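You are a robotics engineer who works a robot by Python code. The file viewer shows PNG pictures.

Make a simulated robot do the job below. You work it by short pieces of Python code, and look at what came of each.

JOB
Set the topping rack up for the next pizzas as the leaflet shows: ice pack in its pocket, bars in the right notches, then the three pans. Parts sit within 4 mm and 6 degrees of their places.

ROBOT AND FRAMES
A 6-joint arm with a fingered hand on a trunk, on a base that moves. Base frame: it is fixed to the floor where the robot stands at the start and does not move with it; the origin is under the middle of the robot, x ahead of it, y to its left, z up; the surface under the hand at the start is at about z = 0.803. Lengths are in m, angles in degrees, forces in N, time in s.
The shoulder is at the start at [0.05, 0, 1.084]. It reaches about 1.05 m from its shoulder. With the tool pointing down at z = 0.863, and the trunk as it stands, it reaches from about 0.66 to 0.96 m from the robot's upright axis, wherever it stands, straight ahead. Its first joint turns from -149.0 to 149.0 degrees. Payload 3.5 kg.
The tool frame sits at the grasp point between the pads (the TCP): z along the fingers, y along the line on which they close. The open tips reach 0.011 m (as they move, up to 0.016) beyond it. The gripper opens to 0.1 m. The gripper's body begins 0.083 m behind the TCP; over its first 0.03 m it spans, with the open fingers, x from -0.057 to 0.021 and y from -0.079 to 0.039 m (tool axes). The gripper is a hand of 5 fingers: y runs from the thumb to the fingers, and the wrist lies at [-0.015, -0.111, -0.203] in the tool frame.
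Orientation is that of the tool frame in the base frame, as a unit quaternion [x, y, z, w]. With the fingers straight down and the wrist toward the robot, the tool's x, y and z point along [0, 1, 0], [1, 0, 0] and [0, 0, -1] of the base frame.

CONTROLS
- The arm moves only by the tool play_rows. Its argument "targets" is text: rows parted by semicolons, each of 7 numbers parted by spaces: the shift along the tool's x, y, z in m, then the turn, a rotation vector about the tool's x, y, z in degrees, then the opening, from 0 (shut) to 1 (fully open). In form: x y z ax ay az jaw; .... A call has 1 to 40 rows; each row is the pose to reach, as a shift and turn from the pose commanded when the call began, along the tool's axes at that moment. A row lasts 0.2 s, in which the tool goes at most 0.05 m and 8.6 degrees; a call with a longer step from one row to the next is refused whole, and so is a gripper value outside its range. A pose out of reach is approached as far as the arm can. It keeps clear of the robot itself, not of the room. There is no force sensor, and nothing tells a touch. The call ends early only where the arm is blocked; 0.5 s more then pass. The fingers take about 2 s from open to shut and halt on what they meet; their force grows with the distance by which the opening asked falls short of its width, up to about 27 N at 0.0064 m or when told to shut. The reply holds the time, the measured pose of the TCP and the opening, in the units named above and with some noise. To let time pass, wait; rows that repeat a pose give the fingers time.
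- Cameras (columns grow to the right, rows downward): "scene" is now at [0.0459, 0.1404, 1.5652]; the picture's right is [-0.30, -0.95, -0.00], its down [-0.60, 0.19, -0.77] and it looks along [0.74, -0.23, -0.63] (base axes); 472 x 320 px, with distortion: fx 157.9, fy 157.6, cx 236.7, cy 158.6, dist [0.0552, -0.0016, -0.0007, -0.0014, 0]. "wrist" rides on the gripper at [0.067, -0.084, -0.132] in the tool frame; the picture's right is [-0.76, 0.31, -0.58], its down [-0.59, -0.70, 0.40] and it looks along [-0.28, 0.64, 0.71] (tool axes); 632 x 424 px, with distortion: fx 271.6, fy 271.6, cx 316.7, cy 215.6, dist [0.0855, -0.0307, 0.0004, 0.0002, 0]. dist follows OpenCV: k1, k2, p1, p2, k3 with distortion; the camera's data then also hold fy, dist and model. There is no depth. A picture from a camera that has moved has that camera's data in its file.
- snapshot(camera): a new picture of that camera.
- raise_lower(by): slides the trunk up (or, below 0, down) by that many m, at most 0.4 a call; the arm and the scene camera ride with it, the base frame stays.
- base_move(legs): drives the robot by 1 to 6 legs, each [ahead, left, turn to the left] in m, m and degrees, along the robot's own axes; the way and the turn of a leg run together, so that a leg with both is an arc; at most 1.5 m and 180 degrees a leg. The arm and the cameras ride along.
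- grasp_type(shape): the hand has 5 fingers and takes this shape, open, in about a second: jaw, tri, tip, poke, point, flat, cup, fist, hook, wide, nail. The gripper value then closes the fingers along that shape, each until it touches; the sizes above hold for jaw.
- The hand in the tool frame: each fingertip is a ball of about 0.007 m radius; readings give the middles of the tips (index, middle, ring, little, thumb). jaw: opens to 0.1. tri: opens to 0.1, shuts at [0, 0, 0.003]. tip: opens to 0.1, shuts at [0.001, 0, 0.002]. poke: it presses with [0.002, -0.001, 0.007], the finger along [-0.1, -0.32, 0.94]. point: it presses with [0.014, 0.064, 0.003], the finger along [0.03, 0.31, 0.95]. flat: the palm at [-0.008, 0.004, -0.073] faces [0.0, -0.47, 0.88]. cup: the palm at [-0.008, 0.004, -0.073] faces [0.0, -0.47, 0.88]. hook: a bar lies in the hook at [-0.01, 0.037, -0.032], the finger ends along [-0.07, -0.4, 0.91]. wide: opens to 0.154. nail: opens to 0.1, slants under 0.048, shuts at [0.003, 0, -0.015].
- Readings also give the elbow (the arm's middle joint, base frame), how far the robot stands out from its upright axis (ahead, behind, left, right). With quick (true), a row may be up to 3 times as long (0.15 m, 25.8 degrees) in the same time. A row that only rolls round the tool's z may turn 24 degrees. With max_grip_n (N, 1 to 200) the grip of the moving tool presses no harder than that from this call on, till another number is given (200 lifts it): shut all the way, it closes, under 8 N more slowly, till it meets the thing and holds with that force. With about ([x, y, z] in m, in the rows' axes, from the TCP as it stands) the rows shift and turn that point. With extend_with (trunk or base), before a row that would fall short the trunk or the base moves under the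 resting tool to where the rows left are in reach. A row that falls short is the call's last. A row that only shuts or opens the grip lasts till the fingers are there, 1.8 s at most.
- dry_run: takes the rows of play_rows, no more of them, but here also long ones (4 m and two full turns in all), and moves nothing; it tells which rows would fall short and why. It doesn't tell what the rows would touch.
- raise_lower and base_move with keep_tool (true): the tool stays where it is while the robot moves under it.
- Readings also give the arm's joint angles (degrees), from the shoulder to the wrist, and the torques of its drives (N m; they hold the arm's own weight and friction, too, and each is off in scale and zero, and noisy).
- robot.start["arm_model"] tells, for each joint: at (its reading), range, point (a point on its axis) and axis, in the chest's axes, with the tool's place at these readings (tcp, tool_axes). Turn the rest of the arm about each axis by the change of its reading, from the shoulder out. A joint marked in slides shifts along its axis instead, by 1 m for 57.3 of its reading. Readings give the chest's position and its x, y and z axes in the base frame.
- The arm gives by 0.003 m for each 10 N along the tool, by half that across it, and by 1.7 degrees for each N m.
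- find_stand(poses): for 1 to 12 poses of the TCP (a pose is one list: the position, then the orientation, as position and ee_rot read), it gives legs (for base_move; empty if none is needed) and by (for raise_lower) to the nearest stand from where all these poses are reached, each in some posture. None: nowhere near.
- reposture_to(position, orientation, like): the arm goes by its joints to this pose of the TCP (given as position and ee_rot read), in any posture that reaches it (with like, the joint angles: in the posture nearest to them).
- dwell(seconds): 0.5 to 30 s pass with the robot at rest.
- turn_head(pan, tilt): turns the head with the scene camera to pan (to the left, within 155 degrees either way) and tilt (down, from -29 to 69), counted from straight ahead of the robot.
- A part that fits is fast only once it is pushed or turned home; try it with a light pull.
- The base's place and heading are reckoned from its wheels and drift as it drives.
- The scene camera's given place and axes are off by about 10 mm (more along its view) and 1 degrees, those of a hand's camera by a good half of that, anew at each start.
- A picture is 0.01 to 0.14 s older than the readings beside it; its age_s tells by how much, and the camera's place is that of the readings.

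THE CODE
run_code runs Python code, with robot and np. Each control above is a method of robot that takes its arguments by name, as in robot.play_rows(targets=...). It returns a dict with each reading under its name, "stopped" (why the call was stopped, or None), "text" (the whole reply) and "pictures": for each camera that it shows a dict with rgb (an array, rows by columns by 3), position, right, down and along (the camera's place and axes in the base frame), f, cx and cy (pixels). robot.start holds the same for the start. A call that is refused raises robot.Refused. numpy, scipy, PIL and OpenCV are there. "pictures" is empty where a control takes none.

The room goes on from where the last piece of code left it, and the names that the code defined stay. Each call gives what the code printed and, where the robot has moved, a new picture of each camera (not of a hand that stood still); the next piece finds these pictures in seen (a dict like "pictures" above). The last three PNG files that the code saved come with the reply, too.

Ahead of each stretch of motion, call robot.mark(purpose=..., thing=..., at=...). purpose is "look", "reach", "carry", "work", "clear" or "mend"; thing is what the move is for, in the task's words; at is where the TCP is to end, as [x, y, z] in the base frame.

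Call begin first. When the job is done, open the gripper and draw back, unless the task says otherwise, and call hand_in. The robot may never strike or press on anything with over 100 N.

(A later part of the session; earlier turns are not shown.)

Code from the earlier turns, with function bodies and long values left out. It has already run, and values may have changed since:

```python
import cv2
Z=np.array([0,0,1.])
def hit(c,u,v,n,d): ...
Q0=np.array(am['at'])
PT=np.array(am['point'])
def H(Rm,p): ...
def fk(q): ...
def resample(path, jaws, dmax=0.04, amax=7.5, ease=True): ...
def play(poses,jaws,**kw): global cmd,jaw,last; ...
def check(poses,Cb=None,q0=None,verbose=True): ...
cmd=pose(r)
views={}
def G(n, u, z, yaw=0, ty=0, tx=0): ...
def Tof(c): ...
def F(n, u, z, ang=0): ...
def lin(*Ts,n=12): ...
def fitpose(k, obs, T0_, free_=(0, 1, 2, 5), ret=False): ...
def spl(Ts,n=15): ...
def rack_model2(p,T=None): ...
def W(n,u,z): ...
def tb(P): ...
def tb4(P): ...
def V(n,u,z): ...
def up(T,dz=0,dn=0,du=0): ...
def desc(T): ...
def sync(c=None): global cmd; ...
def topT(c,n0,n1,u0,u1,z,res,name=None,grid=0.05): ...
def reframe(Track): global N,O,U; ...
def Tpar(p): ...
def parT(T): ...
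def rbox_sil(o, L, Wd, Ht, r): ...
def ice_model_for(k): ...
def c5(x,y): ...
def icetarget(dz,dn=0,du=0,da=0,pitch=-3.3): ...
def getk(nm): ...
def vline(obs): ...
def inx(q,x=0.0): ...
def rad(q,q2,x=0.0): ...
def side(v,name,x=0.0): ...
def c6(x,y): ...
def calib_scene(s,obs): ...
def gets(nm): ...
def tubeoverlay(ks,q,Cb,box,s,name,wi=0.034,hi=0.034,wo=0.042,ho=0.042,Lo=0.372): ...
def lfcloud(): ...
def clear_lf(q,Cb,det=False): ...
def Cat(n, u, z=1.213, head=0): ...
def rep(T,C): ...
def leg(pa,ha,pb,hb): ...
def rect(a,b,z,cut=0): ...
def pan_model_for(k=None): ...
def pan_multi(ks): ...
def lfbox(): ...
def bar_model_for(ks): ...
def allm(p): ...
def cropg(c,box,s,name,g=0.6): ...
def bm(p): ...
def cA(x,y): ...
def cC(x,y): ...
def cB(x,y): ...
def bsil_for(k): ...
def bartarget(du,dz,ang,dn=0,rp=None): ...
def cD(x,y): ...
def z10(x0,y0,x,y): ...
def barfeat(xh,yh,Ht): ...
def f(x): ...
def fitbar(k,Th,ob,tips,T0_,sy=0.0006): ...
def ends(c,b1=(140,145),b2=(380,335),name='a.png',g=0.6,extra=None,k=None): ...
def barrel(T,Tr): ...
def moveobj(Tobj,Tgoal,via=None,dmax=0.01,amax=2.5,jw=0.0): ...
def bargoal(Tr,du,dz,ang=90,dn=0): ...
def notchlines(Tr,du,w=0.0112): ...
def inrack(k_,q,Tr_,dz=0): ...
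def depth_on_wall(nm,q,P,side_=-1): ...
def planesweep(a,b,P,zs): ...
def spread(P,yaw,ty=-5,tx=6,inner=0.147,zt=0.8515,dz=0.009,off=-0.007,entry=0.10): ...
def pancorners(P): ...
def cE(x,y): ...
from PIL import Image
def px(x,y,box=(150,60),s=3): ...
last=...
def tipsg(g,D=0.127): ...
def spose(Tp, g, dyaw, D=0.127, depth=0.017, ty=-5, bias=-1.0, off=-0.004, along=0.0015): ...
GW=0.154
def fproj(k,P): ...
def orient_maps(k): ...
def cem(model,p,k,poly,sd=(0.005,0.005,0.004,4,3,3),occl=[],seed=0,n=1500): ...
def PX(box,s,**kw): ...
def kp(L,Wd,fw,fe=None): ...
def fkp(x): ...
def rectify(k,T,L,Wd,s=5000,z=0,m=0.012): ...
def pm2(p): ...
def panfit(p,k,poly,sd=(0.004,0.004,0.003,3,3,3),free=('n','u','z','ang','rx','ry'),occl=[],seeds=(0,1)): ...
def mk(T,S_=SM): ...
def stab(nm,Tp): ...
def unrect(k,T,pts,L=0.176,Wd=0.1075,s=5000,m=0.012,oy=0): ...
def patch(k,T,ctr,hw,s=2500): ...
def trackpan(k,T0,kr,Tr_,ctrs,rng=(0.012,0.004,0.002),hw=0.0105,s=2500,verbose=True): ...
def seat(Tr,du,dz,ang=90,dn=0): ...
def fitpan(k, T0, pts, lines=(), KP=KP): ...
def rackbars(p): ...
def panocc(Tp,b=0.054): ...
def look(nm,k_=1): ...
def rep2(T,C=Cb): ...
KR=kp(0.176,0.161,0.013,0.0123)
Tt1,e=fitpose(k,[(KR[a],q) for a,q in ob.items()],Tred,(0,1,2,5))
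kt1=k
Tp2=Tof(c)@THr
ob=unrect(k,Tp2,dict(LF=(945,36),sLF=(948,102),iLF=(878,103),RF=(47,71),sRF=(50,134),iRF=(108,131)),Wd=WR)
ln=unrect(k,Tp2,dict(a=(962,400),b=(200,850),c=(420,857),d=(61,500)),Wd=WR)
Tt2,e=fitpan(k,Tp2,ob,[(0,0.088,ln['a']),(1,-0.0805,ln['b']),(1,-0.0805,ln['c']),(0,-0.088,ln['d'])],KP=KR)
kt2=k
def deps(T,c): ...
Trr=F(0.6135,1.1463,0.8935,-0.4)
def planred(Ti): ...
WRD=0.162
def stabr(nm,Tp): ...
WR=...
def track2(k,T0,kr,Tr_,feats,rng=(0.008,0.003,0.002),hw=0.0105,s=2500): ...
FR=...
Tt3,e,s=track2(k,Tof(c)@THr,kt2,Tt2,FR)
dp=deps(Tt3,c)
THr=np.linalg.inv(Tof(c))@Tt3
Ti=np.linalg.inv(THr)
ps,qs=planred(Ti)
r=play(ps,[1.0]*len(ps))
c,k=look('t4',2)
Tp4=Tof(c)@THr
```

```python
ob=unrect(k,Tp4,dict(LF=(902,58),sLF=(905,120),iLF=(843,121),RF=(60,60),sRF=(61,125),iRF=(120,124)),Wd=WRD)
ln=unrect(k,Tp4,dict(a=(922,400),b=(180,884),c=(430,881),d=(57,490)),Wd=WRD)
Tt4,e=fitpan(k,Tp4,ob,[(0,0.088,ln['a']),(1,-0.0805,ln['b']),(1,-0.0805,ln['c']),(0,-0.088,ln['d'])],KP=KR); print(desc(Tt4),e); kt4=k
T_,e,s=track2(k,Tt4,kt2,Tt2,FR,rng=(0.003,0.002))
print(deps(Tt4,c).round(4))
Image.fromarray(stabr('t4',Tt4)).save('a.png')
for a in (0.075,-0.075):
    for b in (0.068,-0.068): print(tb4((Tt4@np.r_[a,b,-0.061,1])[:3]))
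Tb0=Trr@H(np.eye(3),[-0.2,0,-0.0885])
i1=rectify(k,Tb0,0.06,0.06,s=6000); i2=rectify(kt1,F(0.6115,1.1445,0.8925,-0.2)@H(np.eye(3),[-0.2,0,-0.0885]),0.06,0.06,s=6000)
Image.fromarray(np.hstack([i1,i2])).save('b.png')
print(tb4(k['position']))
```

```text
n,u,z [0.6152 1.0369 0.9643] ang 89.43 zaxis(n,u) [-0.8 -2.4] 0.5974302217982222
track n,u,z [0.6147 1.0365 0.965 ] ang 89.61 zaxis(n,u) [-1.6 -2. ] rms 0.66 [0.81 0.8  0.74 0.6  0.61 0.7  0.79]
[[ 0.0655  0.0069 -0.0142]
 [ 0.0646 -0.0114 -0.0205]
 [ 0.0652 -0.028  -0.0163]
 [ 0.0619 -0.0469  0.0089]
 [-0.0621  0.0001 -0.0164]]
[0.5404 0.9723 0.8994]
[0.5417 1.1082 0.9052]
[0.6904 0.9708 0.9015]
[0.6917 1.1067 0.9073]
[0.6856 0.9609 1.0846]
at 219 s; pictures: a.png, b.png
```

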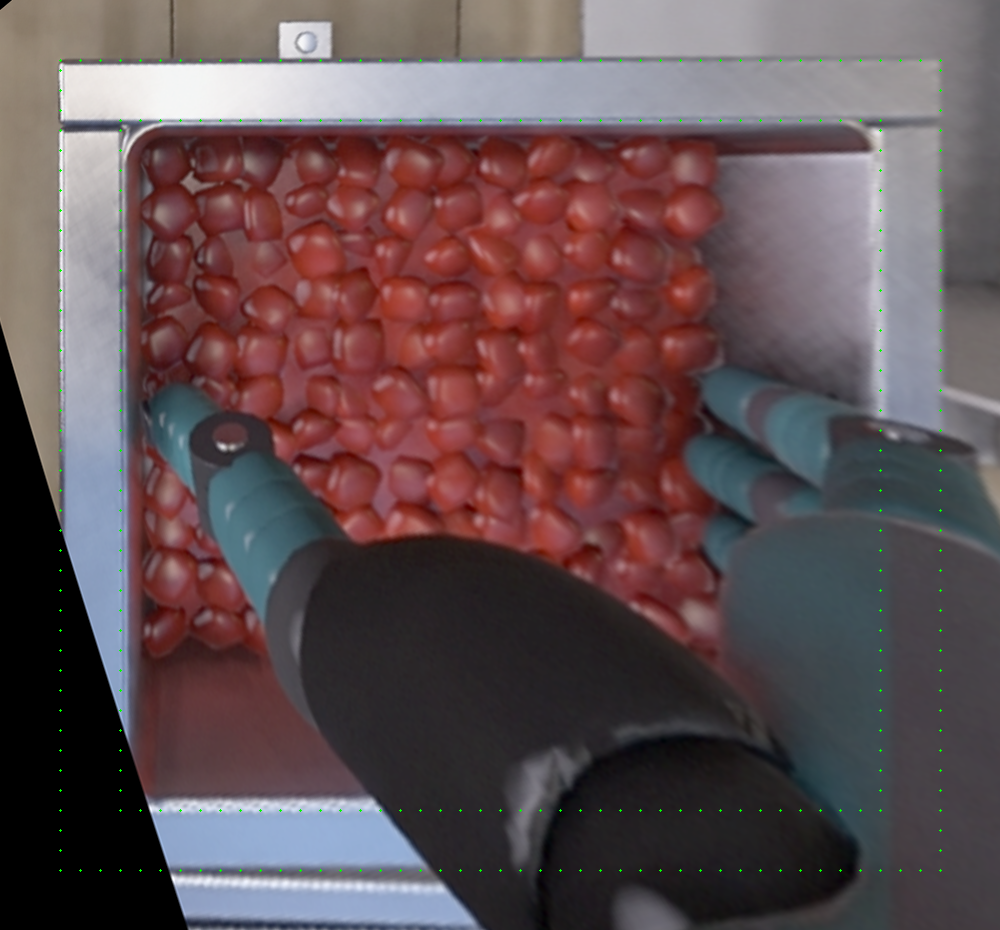

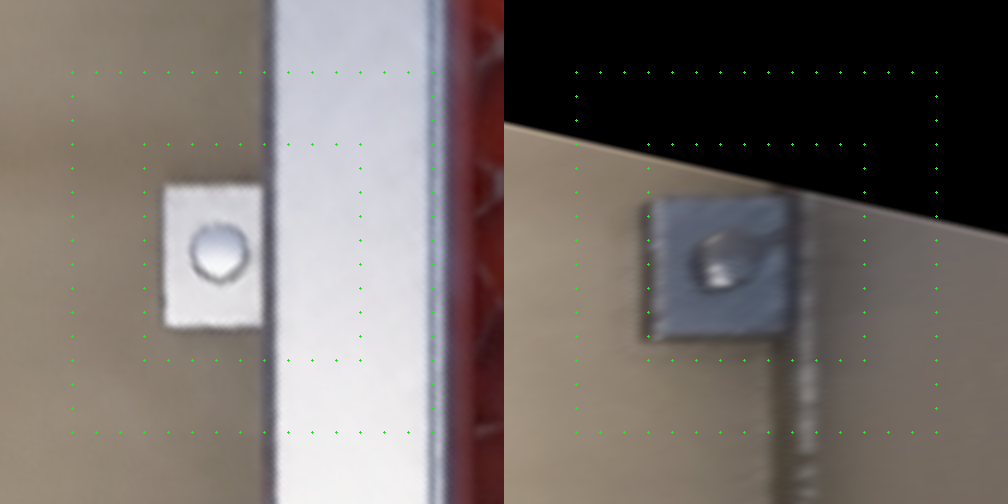

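```python
def inr(Tr_,T): return {a:round(float(b),4) for a,b in parT(F(0,0,0,0)@np.linalg.inv(Tr_)@T).items()}
q=unrect(kt4,Tt4,dict(a=(200,880),b=(420,884)),Wd=WRD)
for a in q.values(): print('corn edge',(np.linalg.inv(Trr)@np.r_[hit(kt4,a[0],a[1],Z,0.9005),1])[:3].round(4))
Trr=F(0.6138,1.1465,0.8935,-0.4)
THr=np.linalg.inv(Tof(views['t4']))@Tt4
c,k=look('t5'); T5,e,s=track2(k,Tof(c)@THr,kt4,Tt4,FR); print(inr(Trr,T5),deps(T5,c)[:,2].round(4))
assert e<1.0 and s>0.5
M_=np.linalg.inv(T5)@cmd
ps=[seat(Trr,-0.109,dz)@M_ for dz in (0.071,0.067,0.061,0.054,0.048)]; qs=check(ps); assert qs[:,6].min()>-171.5
robot.mark(purpose='carry',thing='tomato pan',at=[float(v) for v in (seat(Trr,-0.1095,0.007)@M_)[:3,3]])
r=play(ps,[1.0]*len(ps)); print(r['fingertips'],r['joint torques'])
TH5=np.linalg.inv(Tof(c))@T5
c,k=look('t6'); T6,e,s=track2(k,Tof(c)@TH5,kt4,Tt4,FR)
P6=parT(T6); okk=e<1.0 and s>0.45 and P6['z']-Trr[2,3]<0.050 and max(abs(P6['rx']),abs(P6['ry']))<2.6
print('ok',okk,inr(Trr,T6))
if okk:
    M_=np.linalg.inv(T6)@cmd
    ps=[seat(Trr,du,dz)@M_ for du,dz in ((-0.1093,0.041),(-0.1097,0.031),(-0.110,0.022),(-0.1102,0.015),(-0.1102,0.010),(-0.1102,0.0072))]
    r=play(ps,[1.0]*len(ps)); print(r['fingertips'],r['joint torques'])
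    c,k=look('t7',3); T7,e,s=track2(k,Tof(c)@TH5,kt4,Tt4,FR); print(inr(Trr,T7))
    Image.fromarray(stabr('t7',T7)).save('a.png')
    Image.fromarray(rectify(k,Trr@H(np.eye(3),[-0.09,0,0]),0.205,0.1816,s=4000,m=0.03)).save('b.png')
else: Image.fromarray(stabr('t6',T6)).save('a.png')
```

```text
corn edge [ 0.0664 -0.0563  0.007 ]
corn edge [0.0666 0.0131 0.007 ]
track n,u,z [0.6155 1.036  0.9636] ang 89.57 zaxis(n,u) [-1.1 -4.6] rms 0.18 [0.9  0.94 0.86 0.68 0.76 0.85 0.85]
{'n': 0.0024, 'u': -0.1105, 'z': 0.0701, 'ang': 90.0558, 'rx': -4.5814, 'ry': 1.0268} [-0.013  -0.0199 -0.0163  0.0082 -0.0159]
rows 5 min leaflet clear 0.065 at 4 qmin [ -13.2   83.5    0.     6.6    5.5 -110.9 -164.2] qmax [ -13.2   85.7    0.     6.7    5.6 -108.7 -164. ] max step [0.  0.7 0.  0.  0.  0.7 0.1]
t 222.2 tcp [0.632 1.037 0.924] err mm [ 1.3  1.9 -1.8] deg [-0.3 -0.5 -0.3] gap 0.1431 q [-13.4, 83.4, 0.0, 6.8, 5.3, -108.2, -163.7] stopped None
[[0.0056, 0.0833, -0.0204], [-0.0106, 0.0834, -0.0171], [-0.0279, 0.0838, -0.0192], [-0.047, 0.0764, -0.0433], [-0.0035, -0.0413, 0.0064]] [-1.01, 17.27, -0.68, -6.09, -0.02, -1.19, 0.19]
track n,u,z [0.6124 1.0383 0.9401] ang 90.13 zaxis(n,u) [-0.9 -1.2] rms 0.47 [0.72 0.9  0.83 0.64 0.74 0.84 0.83]
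ok True {'n': -0.0007, 'u': -0.1082, 'z': 0.0466, 'ang': 90.5505, 'rx': -1.1579, 'ry': 0.9185}
t 224.3 tcp [0.632 1.034 0.886] err mm [1.  2.2 0.1] deg [ 0.2  0.5 -0.7] gap 0.1426 q [-13.2, 79.6, 0.0, 7.5, 5.3, -106.5, -163.1] stopped None
[[0.0056, 0.0833, -0.0204], [-0.0115, 0.0848, -0.0163], [-0.028, 0.0849, -0.0198], [-0.047, 0.0764, -0.0433], [-0.0047, -0.0407, 0.0057]] [-0.92, 14.94, -0.43, -6.93, -0.54, -0.28, -0.03]
track n,u,z [0.6103 1.0362 0.9008] ang 90.63 zaxis(n,u) [ 0.1 -0.1] rms 0.50 [0.76 0.69 0.84 0.59 0.75 0.9  0.8 ]
{'n': -0.0027, 'u': -0.1103, 'z': 0.0073, 'ang': 91.0331, 'rx': -0.1016, 'ry': -0.0953}
at 225 s; pictures: scene, wrist, a.png, b.png
```

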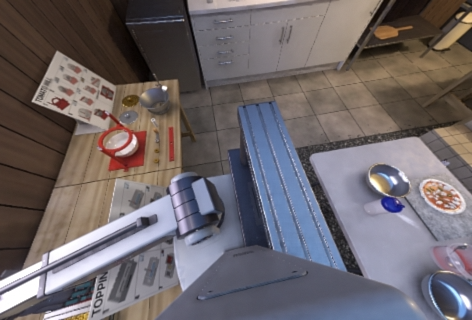

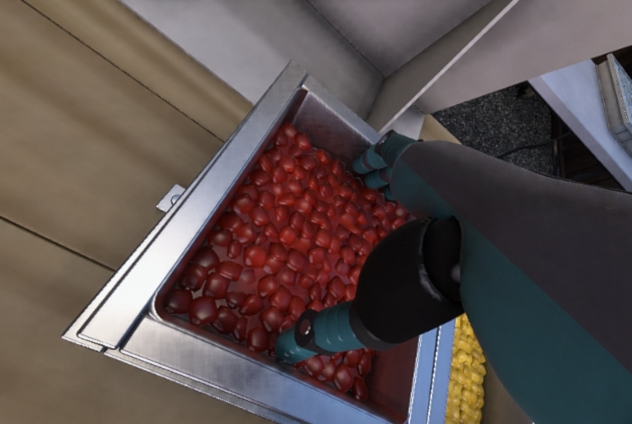

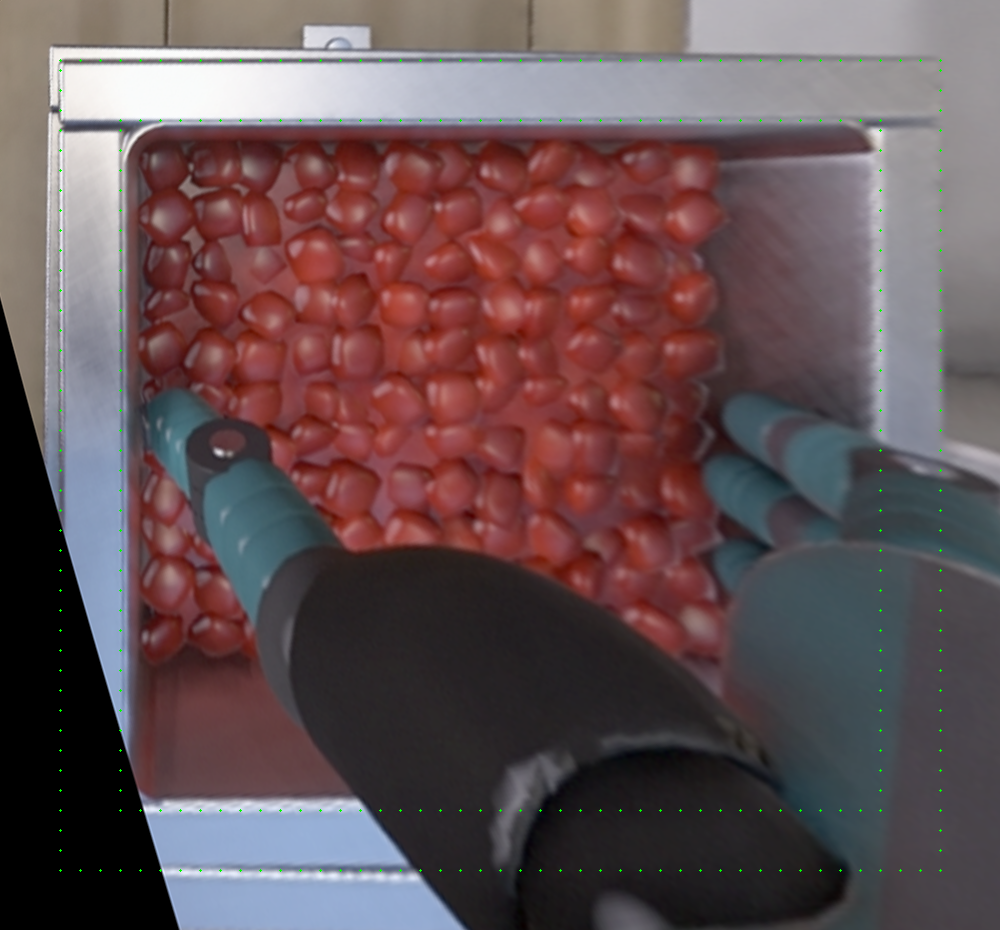

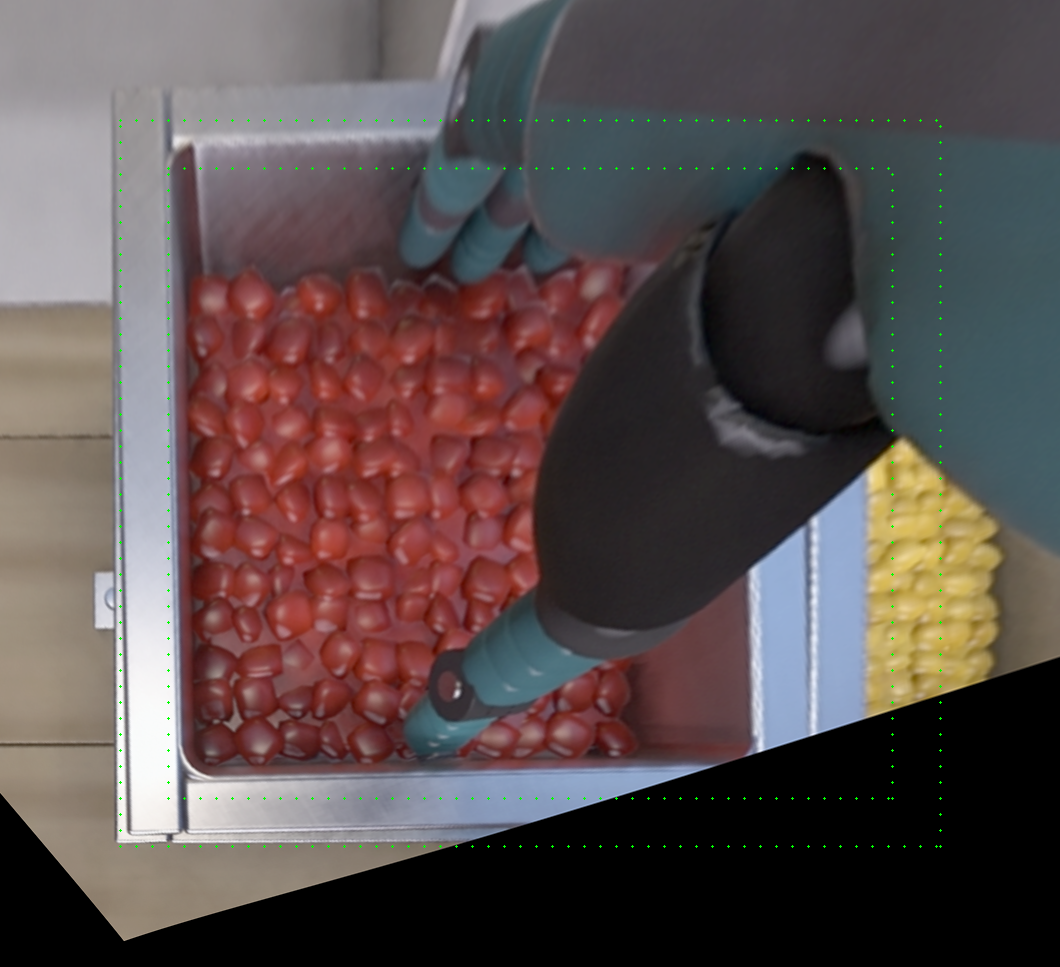

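```python
C0=cmd.copy(); P8=parT(T7); Ta_=F(P8['n'],P8['u'],P8['z'],P8['ang']); Tb_=F(P8['n']+0.001,P8['u']+0.0013,P8['z'],P8['ang']-0.9)
C1=Tb_@np.linalg.inv(Ta_)@C0
ps=[up(C1,0.0015),up(C1,0.001)]; js=[1.0]*2
D0=up(C1,0.001)@np.linalg.inv(spose(Tb_,0.154,90))
for g,dn in ((0.144,0.001),(0.133,0.0018),(0.122,0.002)):
    ps.append(up(D0@spose(Tb_,g,90),0,dn)); js.append(g/GW)
A=ps[-1]
ps+=[up(A,0.004,-0.0045),up(A,0.006,-0.0055)]; js+=[0.111/GW,0.100/GW]
qs=check(ps); assert qs[:,5].min()>-114.5
robot.mark(purpose='clear',thing='tomato pan',at=[float(v) for v in ps[-1][:3,3]])
r=play(ps,js); print(r['fingertips'],r['joint torques'])
c,k=look('t8',5)
print(deps(Tb_,c).round(4))
Image.fromarray(rectify(k,Trr@H(np.eye(3),[-0.09,0,0]),0.205,0.1816,s=4000,m=0.03)).save('b.png')
Image.fromarray(stabr('t8',seat(Trr,-0.108,0.007))).save('a.png')
```

```text
rows 7 min leaflet clear 0.037 at 4 qmin [ -13.2   79.1    0.     7.4    5.2 -113.5 -162.9] qmax [ -12.7   79.9    0.     8.3    7.6 -106.1 -162.3] max step [0.1 0.3 0.  0.3 0.8 2.4 0.2]
t 226.5 tcp [0.613 1.038 0.894] err mm [ 1.4  3.3 -1.2] deg [-0.  -0.3 -0.3] gap 0.1034 q [-13.0, 79.5, 0.0, 8.0, 7.8, -113.1, -161.9] stopped None
[[0.0055, 0.0561, -0.001], [-0.0108, 0.0568, 0.0044], [-0.0262, 0.0587, -0.0008], [-0.0429, 0.0542, -0.0202], [-0.0003, -0.0584, 0.0032]] [-0.7, 15.59, -0.25, -6.61, -0.03, -0.95, 0.13]
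[[ 0.0548  0.0033 -0.0085]
 [ 0.0543 -0.0127 -0.0147]
 [ 0.0555 -0.0284 -0.0103]
 [ 0.0508 -0.0458  0.0085]
 [-0.0599  0.0043 -0.0079]]
at 226 s; pictures: scene, wrist, b.png, a.png
```

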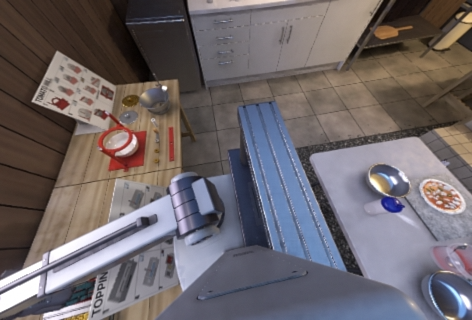

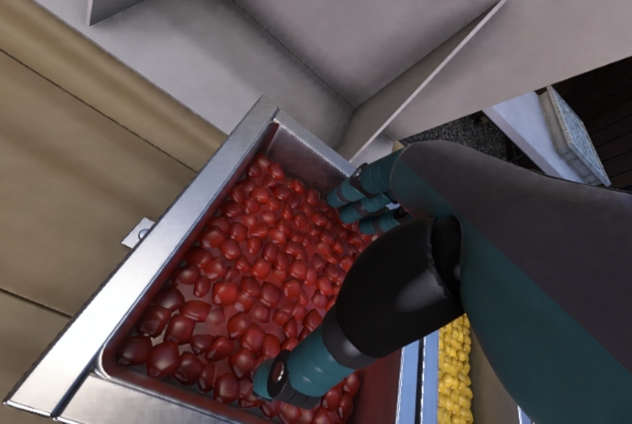

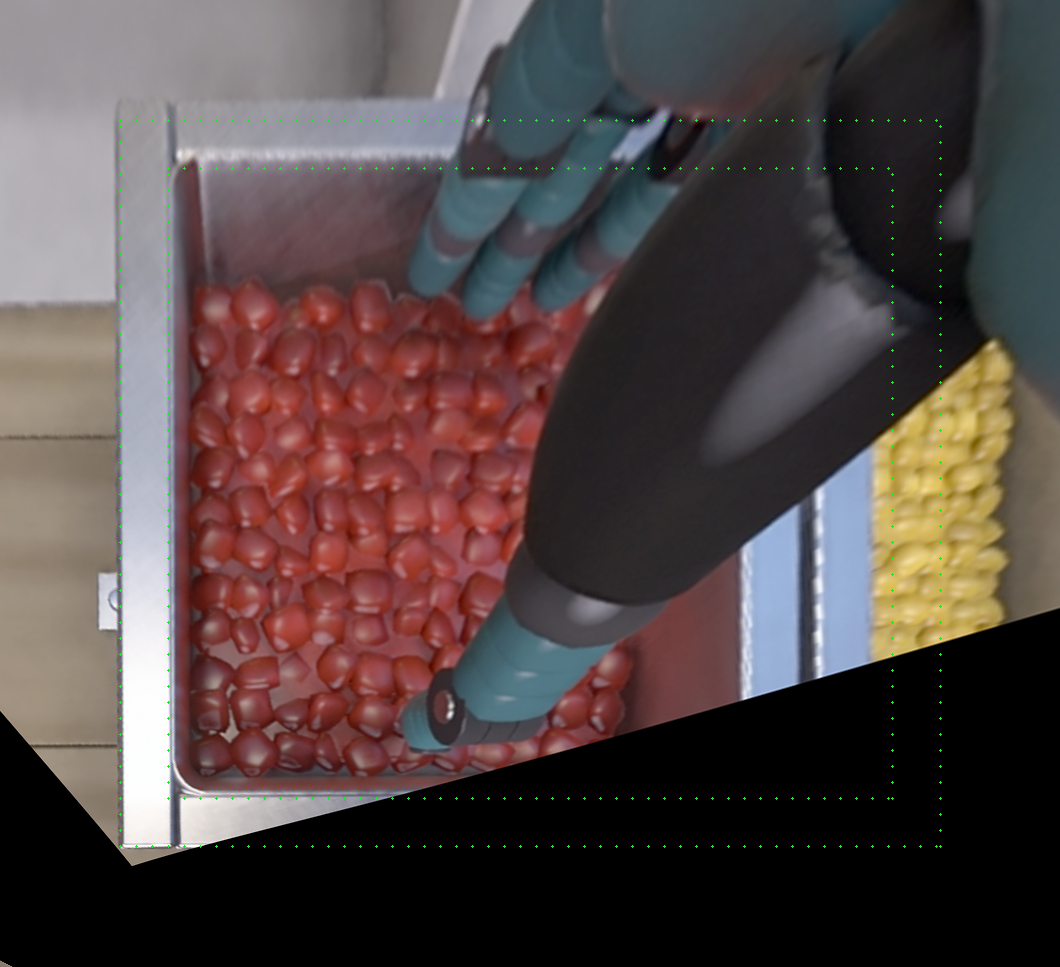

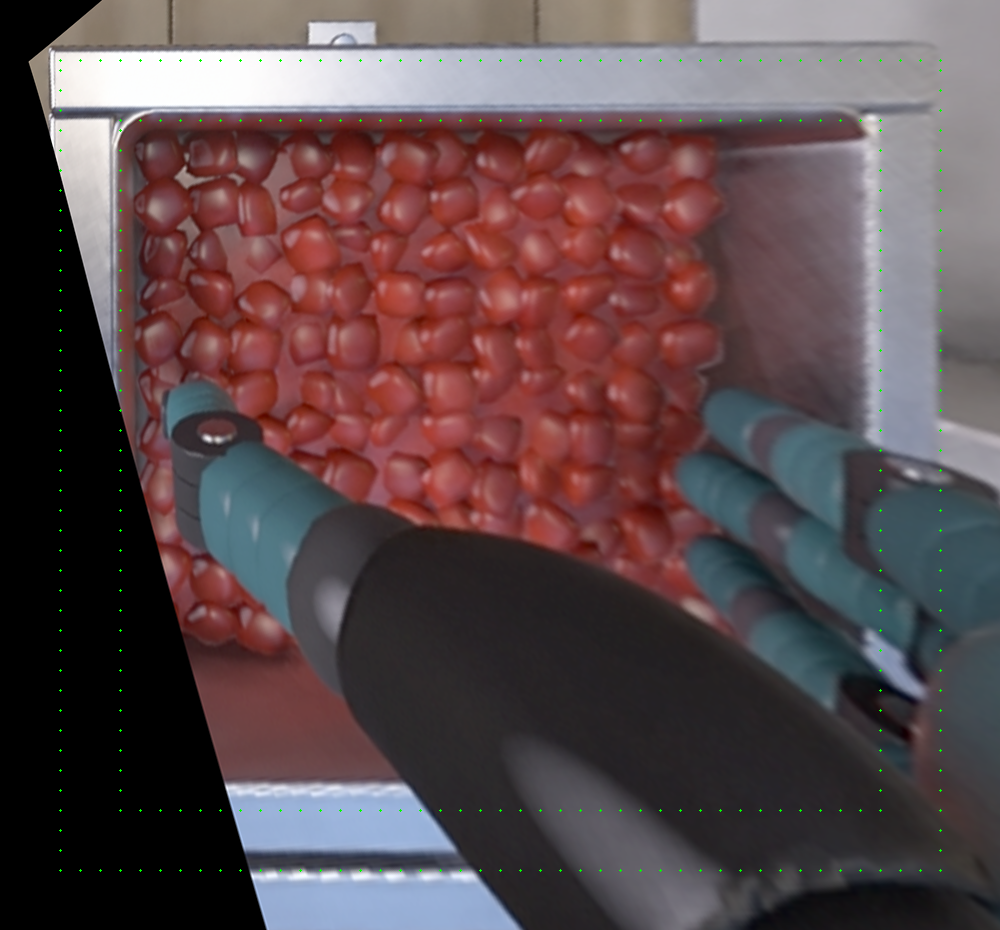

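```python
Tn=seat(Trr,-0.108,0.007)
KR2=kp(0.176,0.1615,0.013,0.0123)
ob=unrect(k,Tn,dict(LF=(937,43),sLF=(937,107),iLF=(875,110),RF=(50,47),sRF=(50,112),iRF=(112,112)),Wd=WRD)
Tt8,e=fitpose(k,[(KR2[a],q) for a,q in ob.items()],Tn,(0,1,2,5)); print(inr(Trr,Tt8),e); kt8=k
sync(c); dp=deps(Tt8,c); print(dp.round(4))
tips=np.array(last['fingertips'])
push=0.0645-dp[:3,0].max()+0.003; print('push',push)
A1=up(cmd,-0.002,-push)
def ringpose(x,y,depth,ty=-5,tx=18,T=Tt8):
    Tg=G(0,0,0,parT(T)['ang']+88,ty,tx); Tg[:3,3]=(T@np.r_[x,y,-depth,1])[:3]-Tg[:3,:3]@tips[2]; return Tg
A2=ringpose(0.052,-0.032,0.011,-3,14); A3=ringpose(0.004,-0.052,0.011); A4=ringpose(0.003,-0.0575-0.006,0.011)
ps=[up(cmd,-0.001,-push*0.5),up(cmd,-0.002,-push+0.002),A1,A1]
p2,_=resample(spl([A1,A2,A3]),[0]*45,dmax=0.014,amax=4); ps+=p2
p3,_=resample(lin(A3,A4),[0]*13,dmax=0.004,amax=4); ps+=p3
qs=check(ps)
for A in ps: print((np.linalg.inv(Tt8)@A@np.c_[tips,np.ones(5)].T).T[[1,2,3,4],:3].round(3).tolist())
```

```text
{'n': 0.0016, 'u': -0.1111, 'z': 0.008, 'ang': 90.2449, 'rx': 0.0, 'ry': 0.0} 0.21435622604390392
sync mm [ 1.6  2.1 -1.2] deg 0.37
[[ 0.058   0.0011 -0.0091]
 [ 0.0575 -0.0149 -0.0153]
 [ 0.0587 -0.0307 -0.0109]
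 [ 0.0539 -0.048   0.0078]
 [-0.0567  0.0023 -0.0086]]
push 0.008844639304195278
rows 16 min leaflet clear 0.037 at 2 qmin [ -13.9   79.1    0.     5.5    7.8 -113.  -166.2] qmax [ -12.4   82.4    0.     7.7    9.8  -99.4 -161.8] max step [0.3 0.7 0.  0.7 0.3 3.  1.3]
[[0.062, -0.015, -0.016], [0.063, -0.031, -0.012], [0.058, -0.048, 0.007], [-0.052, 0.002, -0.01]]
[[0.064, -0.015, -0.017], [0.065, -0.031, -0.013], [0.061, -0.048, 0.006], [-0.05, 0.002, -0.011]]
[[0.066, -0.015, -0.017], [0.067, -0.031, -0.013], [0.063, -0.048, 0.006], [-0.048, 0.002, -0.011]]
[[0.066, -0.015, -0.017], [0.067, -0.031, -0.013], [0.063, -0.048, 0.006], [-0.048, 0.002, -0.011]]
[[0.066, -0.015, -0.017], [0.067, -0.031, -0.012], [0.063, -0.048, 0.007], [-0.048, 0.002, -0.006]]
[[0.062, -0.015, -0.016], [0.064, -0.031, -0.011], [0.061, -0.047, 0.009], [-0.052, 0.001, 0.001]]
[[0.055, -0.016, -0.016], [0.058, -0.031, -0.011], [0.056, -0.047, 0.01], [-0.057, 0.0, 0.008]]
[[0.046, -0.018, -0.016], [0.048, -0.033, -0.011], [0.048, -0.049, 0.01], [-0.065, -0.002, 0.013]]
[[0.033, -0.023, -0.016], [0.035, -0.038, -0.011], [0.036, -0.054, 0.01], [-0.077, -0.007, 0.016]]
[[0.02, -0.029, -0.016], [0.023, -0.044, -0.011], [0.023, -0.059, 0.01], [-0.09, -0.012, 0.017]]
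[[0.007, -0.034, -0.016], [0.01, -0.049, -0.011], [0.011, -0.065, 0.01], [-0.102, -0.017, 0.019]]
[[0.001, -0.037, -0.017], [0.004, -0.052, -0.011], [0.005, -0.067, 0.01], [-0.108, -0.019, 0.019]]
[[0.001, -0.039, -0.017], [0.004, -0.054, -0.011], [0.005, -0.069, 0.01], [-0.108, -0.022, 0.019]]
[[0.001, -0.043, -0.017], [0.003, -0.058, -0.011], [0.005, -0.073, 0.01], [-0.108, -0.025, 0.019]]
[[0.0, -0.047, -0.017], [0.003, -0.062, -0.011], [0.004, -0.077, 0.01], [-0.108, -0.029, 0.019]]
[[0.0, -0.048, -0.017], [0.003, -0.064, -0.011], [0.004, -0.078, 0.01], [-0.109, -0.031, 0.019]]
at 226 s; pictures: none, as the robot has not moved
```

```python
A2=ringpose(0.059,-0.032,0.011,-3,15)
ps=[up(cmd,-0.001,-push*0.5),up(cmd,-0.002,-push+0.002),A1,A1]
p2,_=resample(spl([A1,A2,A3]),[0]*45,dmax=0.014,amax=4); ps+=p2+p3
qs=check(ps)
print([(np.linalg.inv(Tt8)@A@np.r_[tips[4],1])[[0,2]].round(3).tolist() for A in ps[3:10]])
robot.mark(purpose='mend',thing='tomato pan',at=[float(v) for v in ps[-1][:3,3]])
r=play(ps,[0.100/GW]*len(ps)); print(r['fingertips'],r['joint torques'])
c,k=look('t9',4)
print(deps(Tt8,c).round(4))
Image.fromarray(rectify(k,Trr@H(np.eye(3),[-0.09,0,0]),0.205,0.1816,s=4000,m=0.03)).save('b.png')
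Image.fromarray(stabr('t9',Tn)).save('a.png')
```

```text
rows 17 min leaflet clear 0.037 at 2 qmin [ -13.9   79.1    0.     4.8    7.8 -113.  -166.1] qmax [ -12.6   82.4    0.     7.7    9.8  -99.4 -161.8] max step [0.3 0.7 0.  0.8 0.4 3.2 1.2]
[[-0.048, -0.011], [-0.048, -0.006], [-0.049, 0.001], [-0.051, 0.008], [-0.054, 0.014], [-0.065, 0.016], [-0.077, 0.017]]
t 230.4 tcp [0.666 1.07  0.906] err mm [-0.6  1.1  0.5] deg [0.1 0.2 0.2] gap 0.0978 q [-13.9, 82.5, 0.0, 7.4, 9.9, -99.6, -165.1] stopped None
[[0.0065, 0.0562, -0.0004], [-0.0108, 0.0568, 0.0044], [-0.0264, 0.0603, -0.0011], [-0.0429, 0.0523, -0.0209], [0.001, -0.0571, 0.0029]] [-2.29, 15.57, -0.5, -5.79, 0.57, -0.53, 0.14]
[[ 0.0028 -0.0304 -0.0136]
 [ 0.0013 -0.048  -0.0168]
 [ 0.0058 -0.0634 -0.0113]
 [ 0.0038 -0.0779  0.0113]
 [-0.106  -0.0295  0.0185]]
at 230 s; pictures: scene, wrist, b.png, a.png
```

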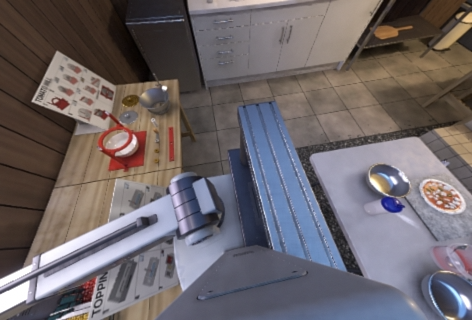

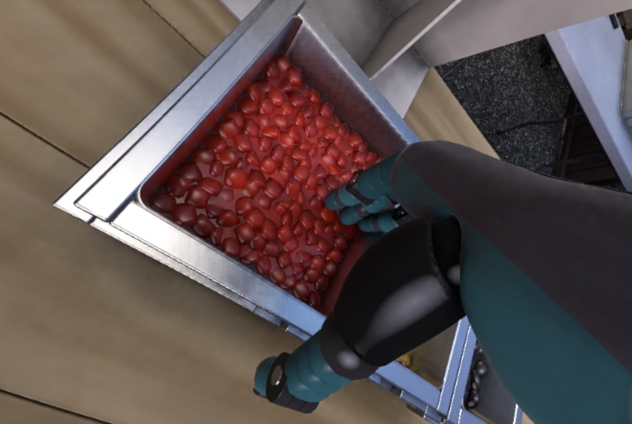

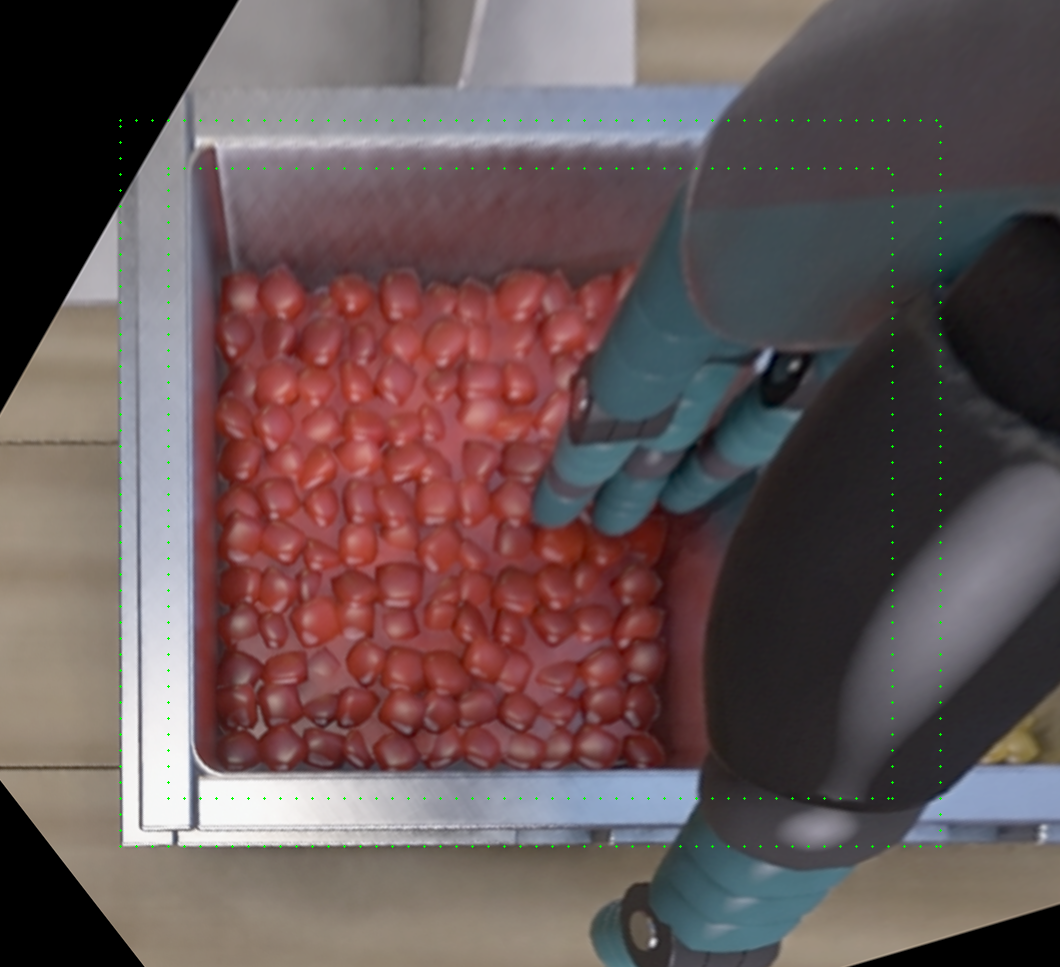

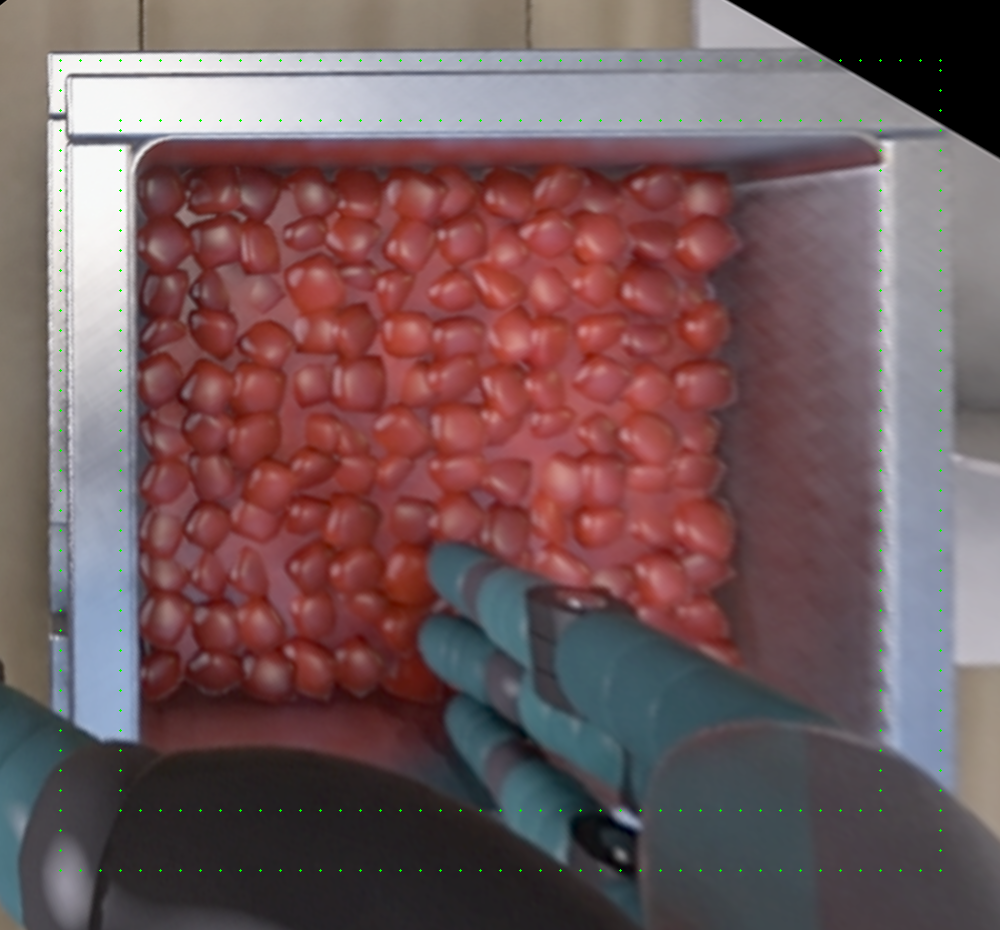

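```python
c,k=look('t10',8)
print('cam in rack',(np.linalg.inv(Trr)@np.r_[k['position'],1]).round(4))
def strip(k,T,x0,x1,y0,y1,z,s=6000,ticks=()):
    xs=np.arange(x0,x1,1/s); ys=np.arange(y1,y0,-1/s); X,Y_=np.meshgrid(xs,ys)
    uv=fproj(k,np.stack([X,Y_,X*0+z],-1)@T[:3,:3].T+T[:3,3]).astype('f4'); im=cv2.remap((255*(k['rgb']/255.)**0.8).astype('u1'),uv[...,0],uv[...,1],cv2.INTER_CUBIC)
    for x,y in ticks: cv2.drawMarker(im,(int(round((x-x0)*s)),int(round((y1-y)*s))),(0,255,0),cv2.MARKER_CROSS,7,1)
    return im
nt=[(s1*cc+e*0.0112,-0.0908) for s1 in (1,-1) for cc in (0.081,0.027) for e in (1,-1)]+[(-0.1923,-0.0908),(0.1923,-0.0908)]
ft=[(x,-0.088) for x in (-0.1888,-0.0272,-0.0265,0.0805,0.0815,0.1885)]
Image.fromarray(np.vstack([strip(k,Trr,-0.2,0.0,-0.11,-0.06,0,ticks=nt),strip(k,Trr,-0.2,0.0,-0.11,-0.06,0.007,ticks=ft)])).save('a.png')
Image.fromarray(np.vstack([strip(k,Trr,0.0,0.2,-0.11,-0.04,0,ticks=nt),strip(k,Trr,0.0,0.2,-0.11,-0.04,0.007,ticks=ft)])).save('b.png')
cropg(c,(360,310,540,424),6,'c.png',0.8)
```

```text
cam in rack [-0.1557 -0.089   0.1522  1.    ]
at 230 s; pictures: a.png, b.png, c.png
```

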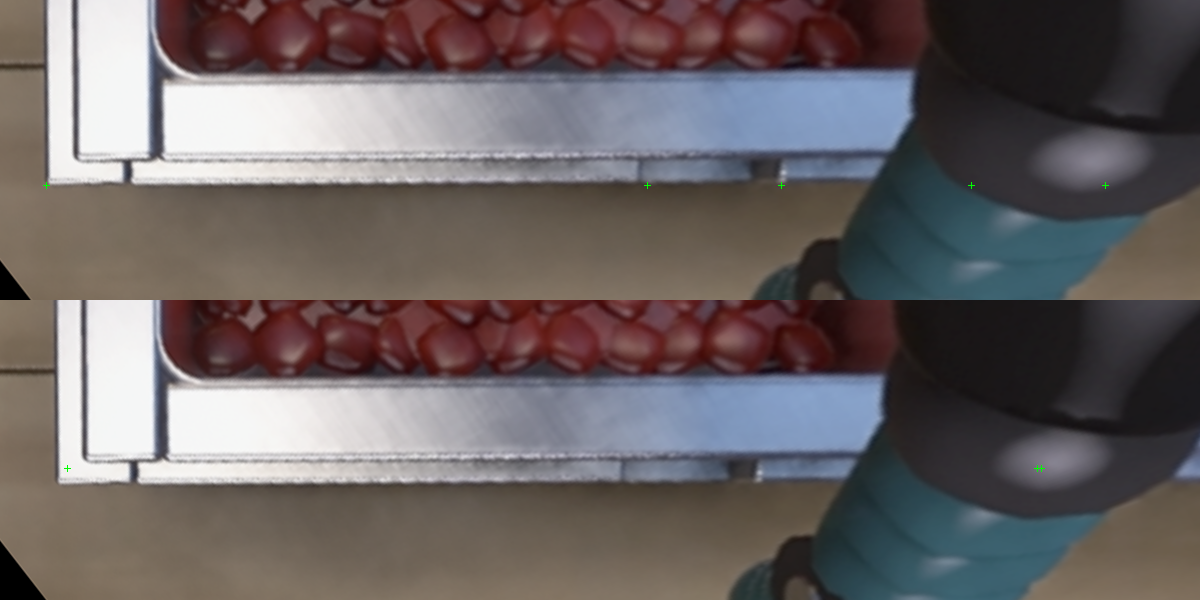

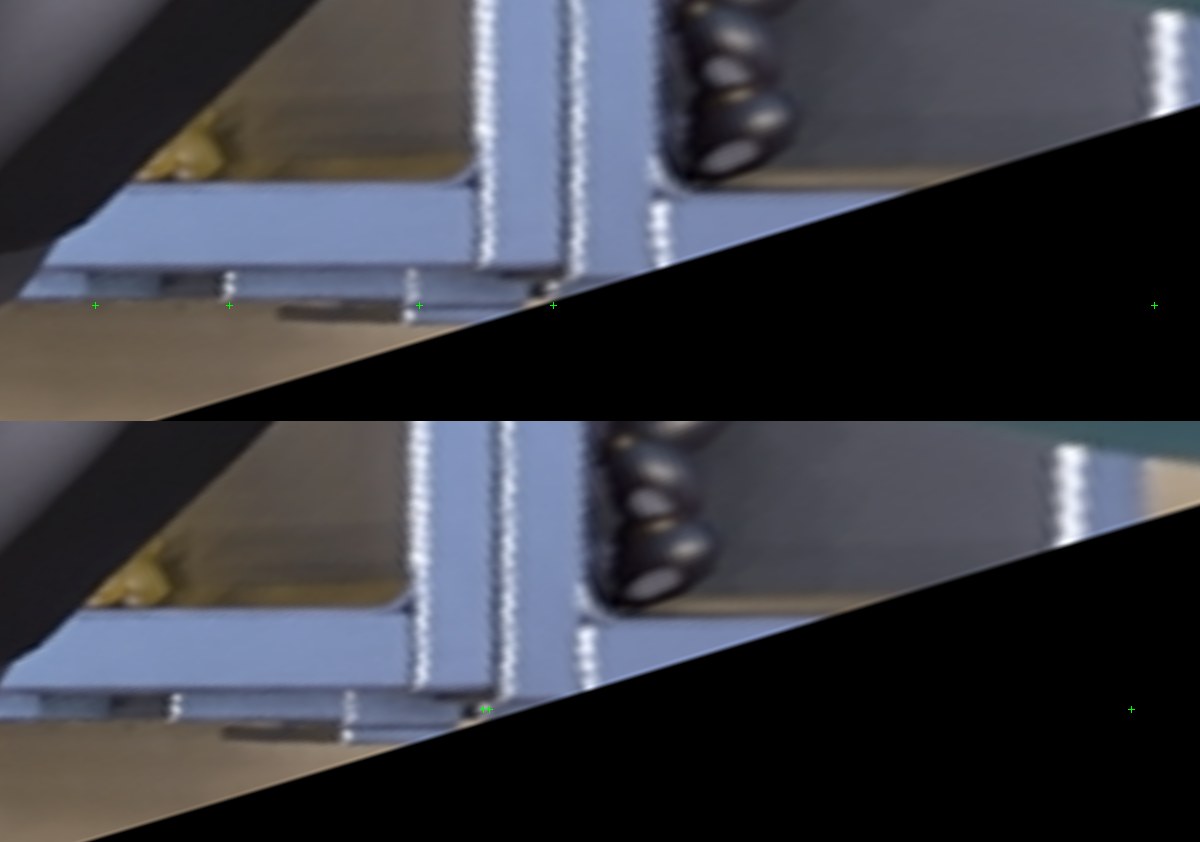

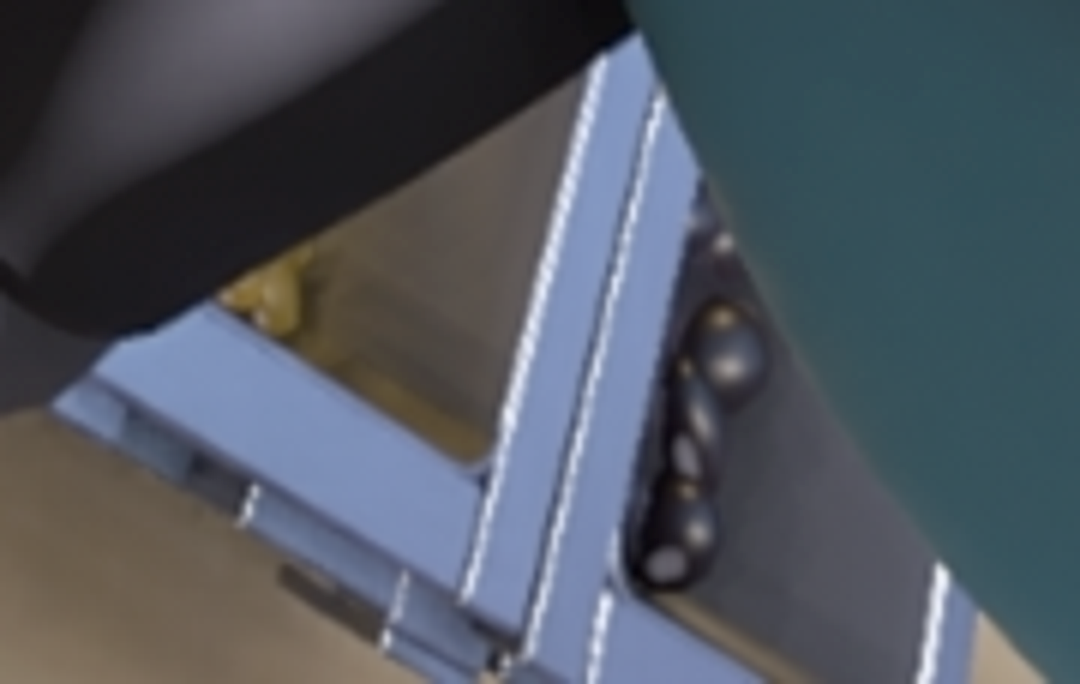

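```python
sync(c)
To=seat(Trr,0.1372,0.007)
def idxpose(x,y,depth,ty=-1,tx=18,T=To):
    Tg=G(0,0,0,parT(T)['ang']+89,ty,tx); Tg[:3,3]=(T@np.r_[x,y,-depth,1])[:3]-Tg[:3,:3]@tips[0]; return Tg
B0=idxpose(0.0,0.022,0.0095)
Tw=[cmd,up(cmd,0.006,0,-0.004),up(cmd,0.032,0,-0.002),up(B0,0.034,0,-0.012),up(B0,0.014),B0]
path=spl(Tw); ps,_=resample(path,[0]*len(path),dmax=0.022,amax=5)
ps=[up(cmd,0.003,0,-0.003)]+ps; check(ps)
for A in ps: print((np.linalg.inv(Trr)@A@np.c_[tips,np.ones(5)].T).T[[0,1,2]][:,[0,2]].round(3).tolist())
```

```text
sync mm [-1.2 -0.3 -0.2] deg 0.13
rows 14 min leaflet clear 0.059 at 0 qmin [ -31.4   82.7    0.     7.1    9.7 -102.6 -165.3] qmax [ -13.6   86.3    0.    12.2   11.1  -99.  -147.3] max step [2.3 2.  0.  0.6 0.2 2.  2.3]
[[-0.083, -0.002], [-0.066, -0.006], [-0.051, -0.0]]
[[-0.084, 0.006], [-0.067, 0.002], [-0.052, 0.007]]
[[-0.082, 0.027], [-0.065, 0.023], [-0.05, 0.029]]
[[-0.061, 0.029], [-0.044, 0.025], [-0.029, 0.03]]
[[-0.039, 0.03], [-0.023, 0.026], [-0.008, 0.031]]
[[-0.018, 0.03], [-0.001, 0.026], [0.014, 0.031]]
[[0.003, 0.031], [0.02, 0.026], [0.035, 0.031]]
[[0.025, 0.031], [0.041, 0.026], [0.057, 0.031]]
[[0.046, 0.031], [0.063, 0.026], [0.078, 0.031]]
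[[0.068, 0.031], [0.084, 0.027], [0.099, 0.031]]
[[0.089, 0.031], [0.105, 0.026], [0.121, 0.031]]
[[0.109, 0.027], [0.125, 0.022], [0.141, 0.027]]
[[0.115, 0.007], [0.132, 0.002], [0.147, 0.007]]
[[0.115, -0.002], [0.132, -0.008], [0.147, -0.003]]
at 230 s; pictures: none, as the robot has not moved
```

```python
ps=ps[:-3]+[up(B0,0.031,0,-0.008),up(B0,0.022),up(B0,0.009),B0]; check(ps)
robot.mark(purpose='mend',thing='olive pan',at=[float(v) for v in up(B0,0,0,-0.01)[:3,3]])
r=play(ps,[0.100/GW]*len(ps)); print(r['fingertips'])
c,k=look('p1',8)
ft=[(x,-0.088) for x in (-0.1888,-0.0272,-0.0265,0.0805,0.0815,0.1885)]+[(x,0.088) for x in (-0.0265,0.0815)]
print('cam in rack',(np.linalg.inv(Trr)@np.r_[k['position'],1]).round(4))
print((np.linalg.inv(Trr)@Tof(c)@np.c_[np.array(r['fingertips']),np.ones(5)].T).T[:,:3].round(4))
Image.fromarray(np.vstack([strip(k,Trr,-0.07,0.13,-0.11,-0.04,0,ticks=nt),strip(k,Trr,-0.07,0.13,-0.11,-0.04,0.007,ticks=ft)])).save('a.png')
Image.fromarray(strip(k,Trr,-0.1,0.2,-0.11,0.11,0.007,s=4000,ticks=ft)).save('b.png')
```

```text
rows 15 min leaflet clear 0.059 at 0 qmin [ -31.4   82.7    0.     7.1    9.7 -102.6 -165.3] qmax [ -13.6   86.3    0.    12.2   11.1  -99.  -147.1] max step [2.3 2.  0.  0.6 0.2 2.  2.3]
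t 233.9 tcp [0.67  1.266 0.908] err mm [1.4 0.1 0.4] deg [-0.  -0.2 -0. ] gap 0.0978 q [-31.3, 83.6, 0.0, 12.2, 11.0, -98.9, -147.6] stopped None
[[0.0065, 0.0562, -0.0004], [-0.0108, 0.0568, 0.0044], [-0.0266, 0.0569, -0.0003], [-0.0429, 0.0523, -0.0209], [0.001, -0.0571, 0.0029]]
cam in rack [ 0.0517 -0.0916  0.1596  1.    ]
[[ 0.1144 -0.0007 -0.0032]
 [ 0.1318 -0.0019 -0.0077]
 [ 0.1475 -0.0006 -0.003 ]
 [ 0.1635  0.0011  0.0183]
 [ 0.1175 -0.1095  0.0289]]
at 234 s; pictures: scene, wrist, a.png, b.png
```

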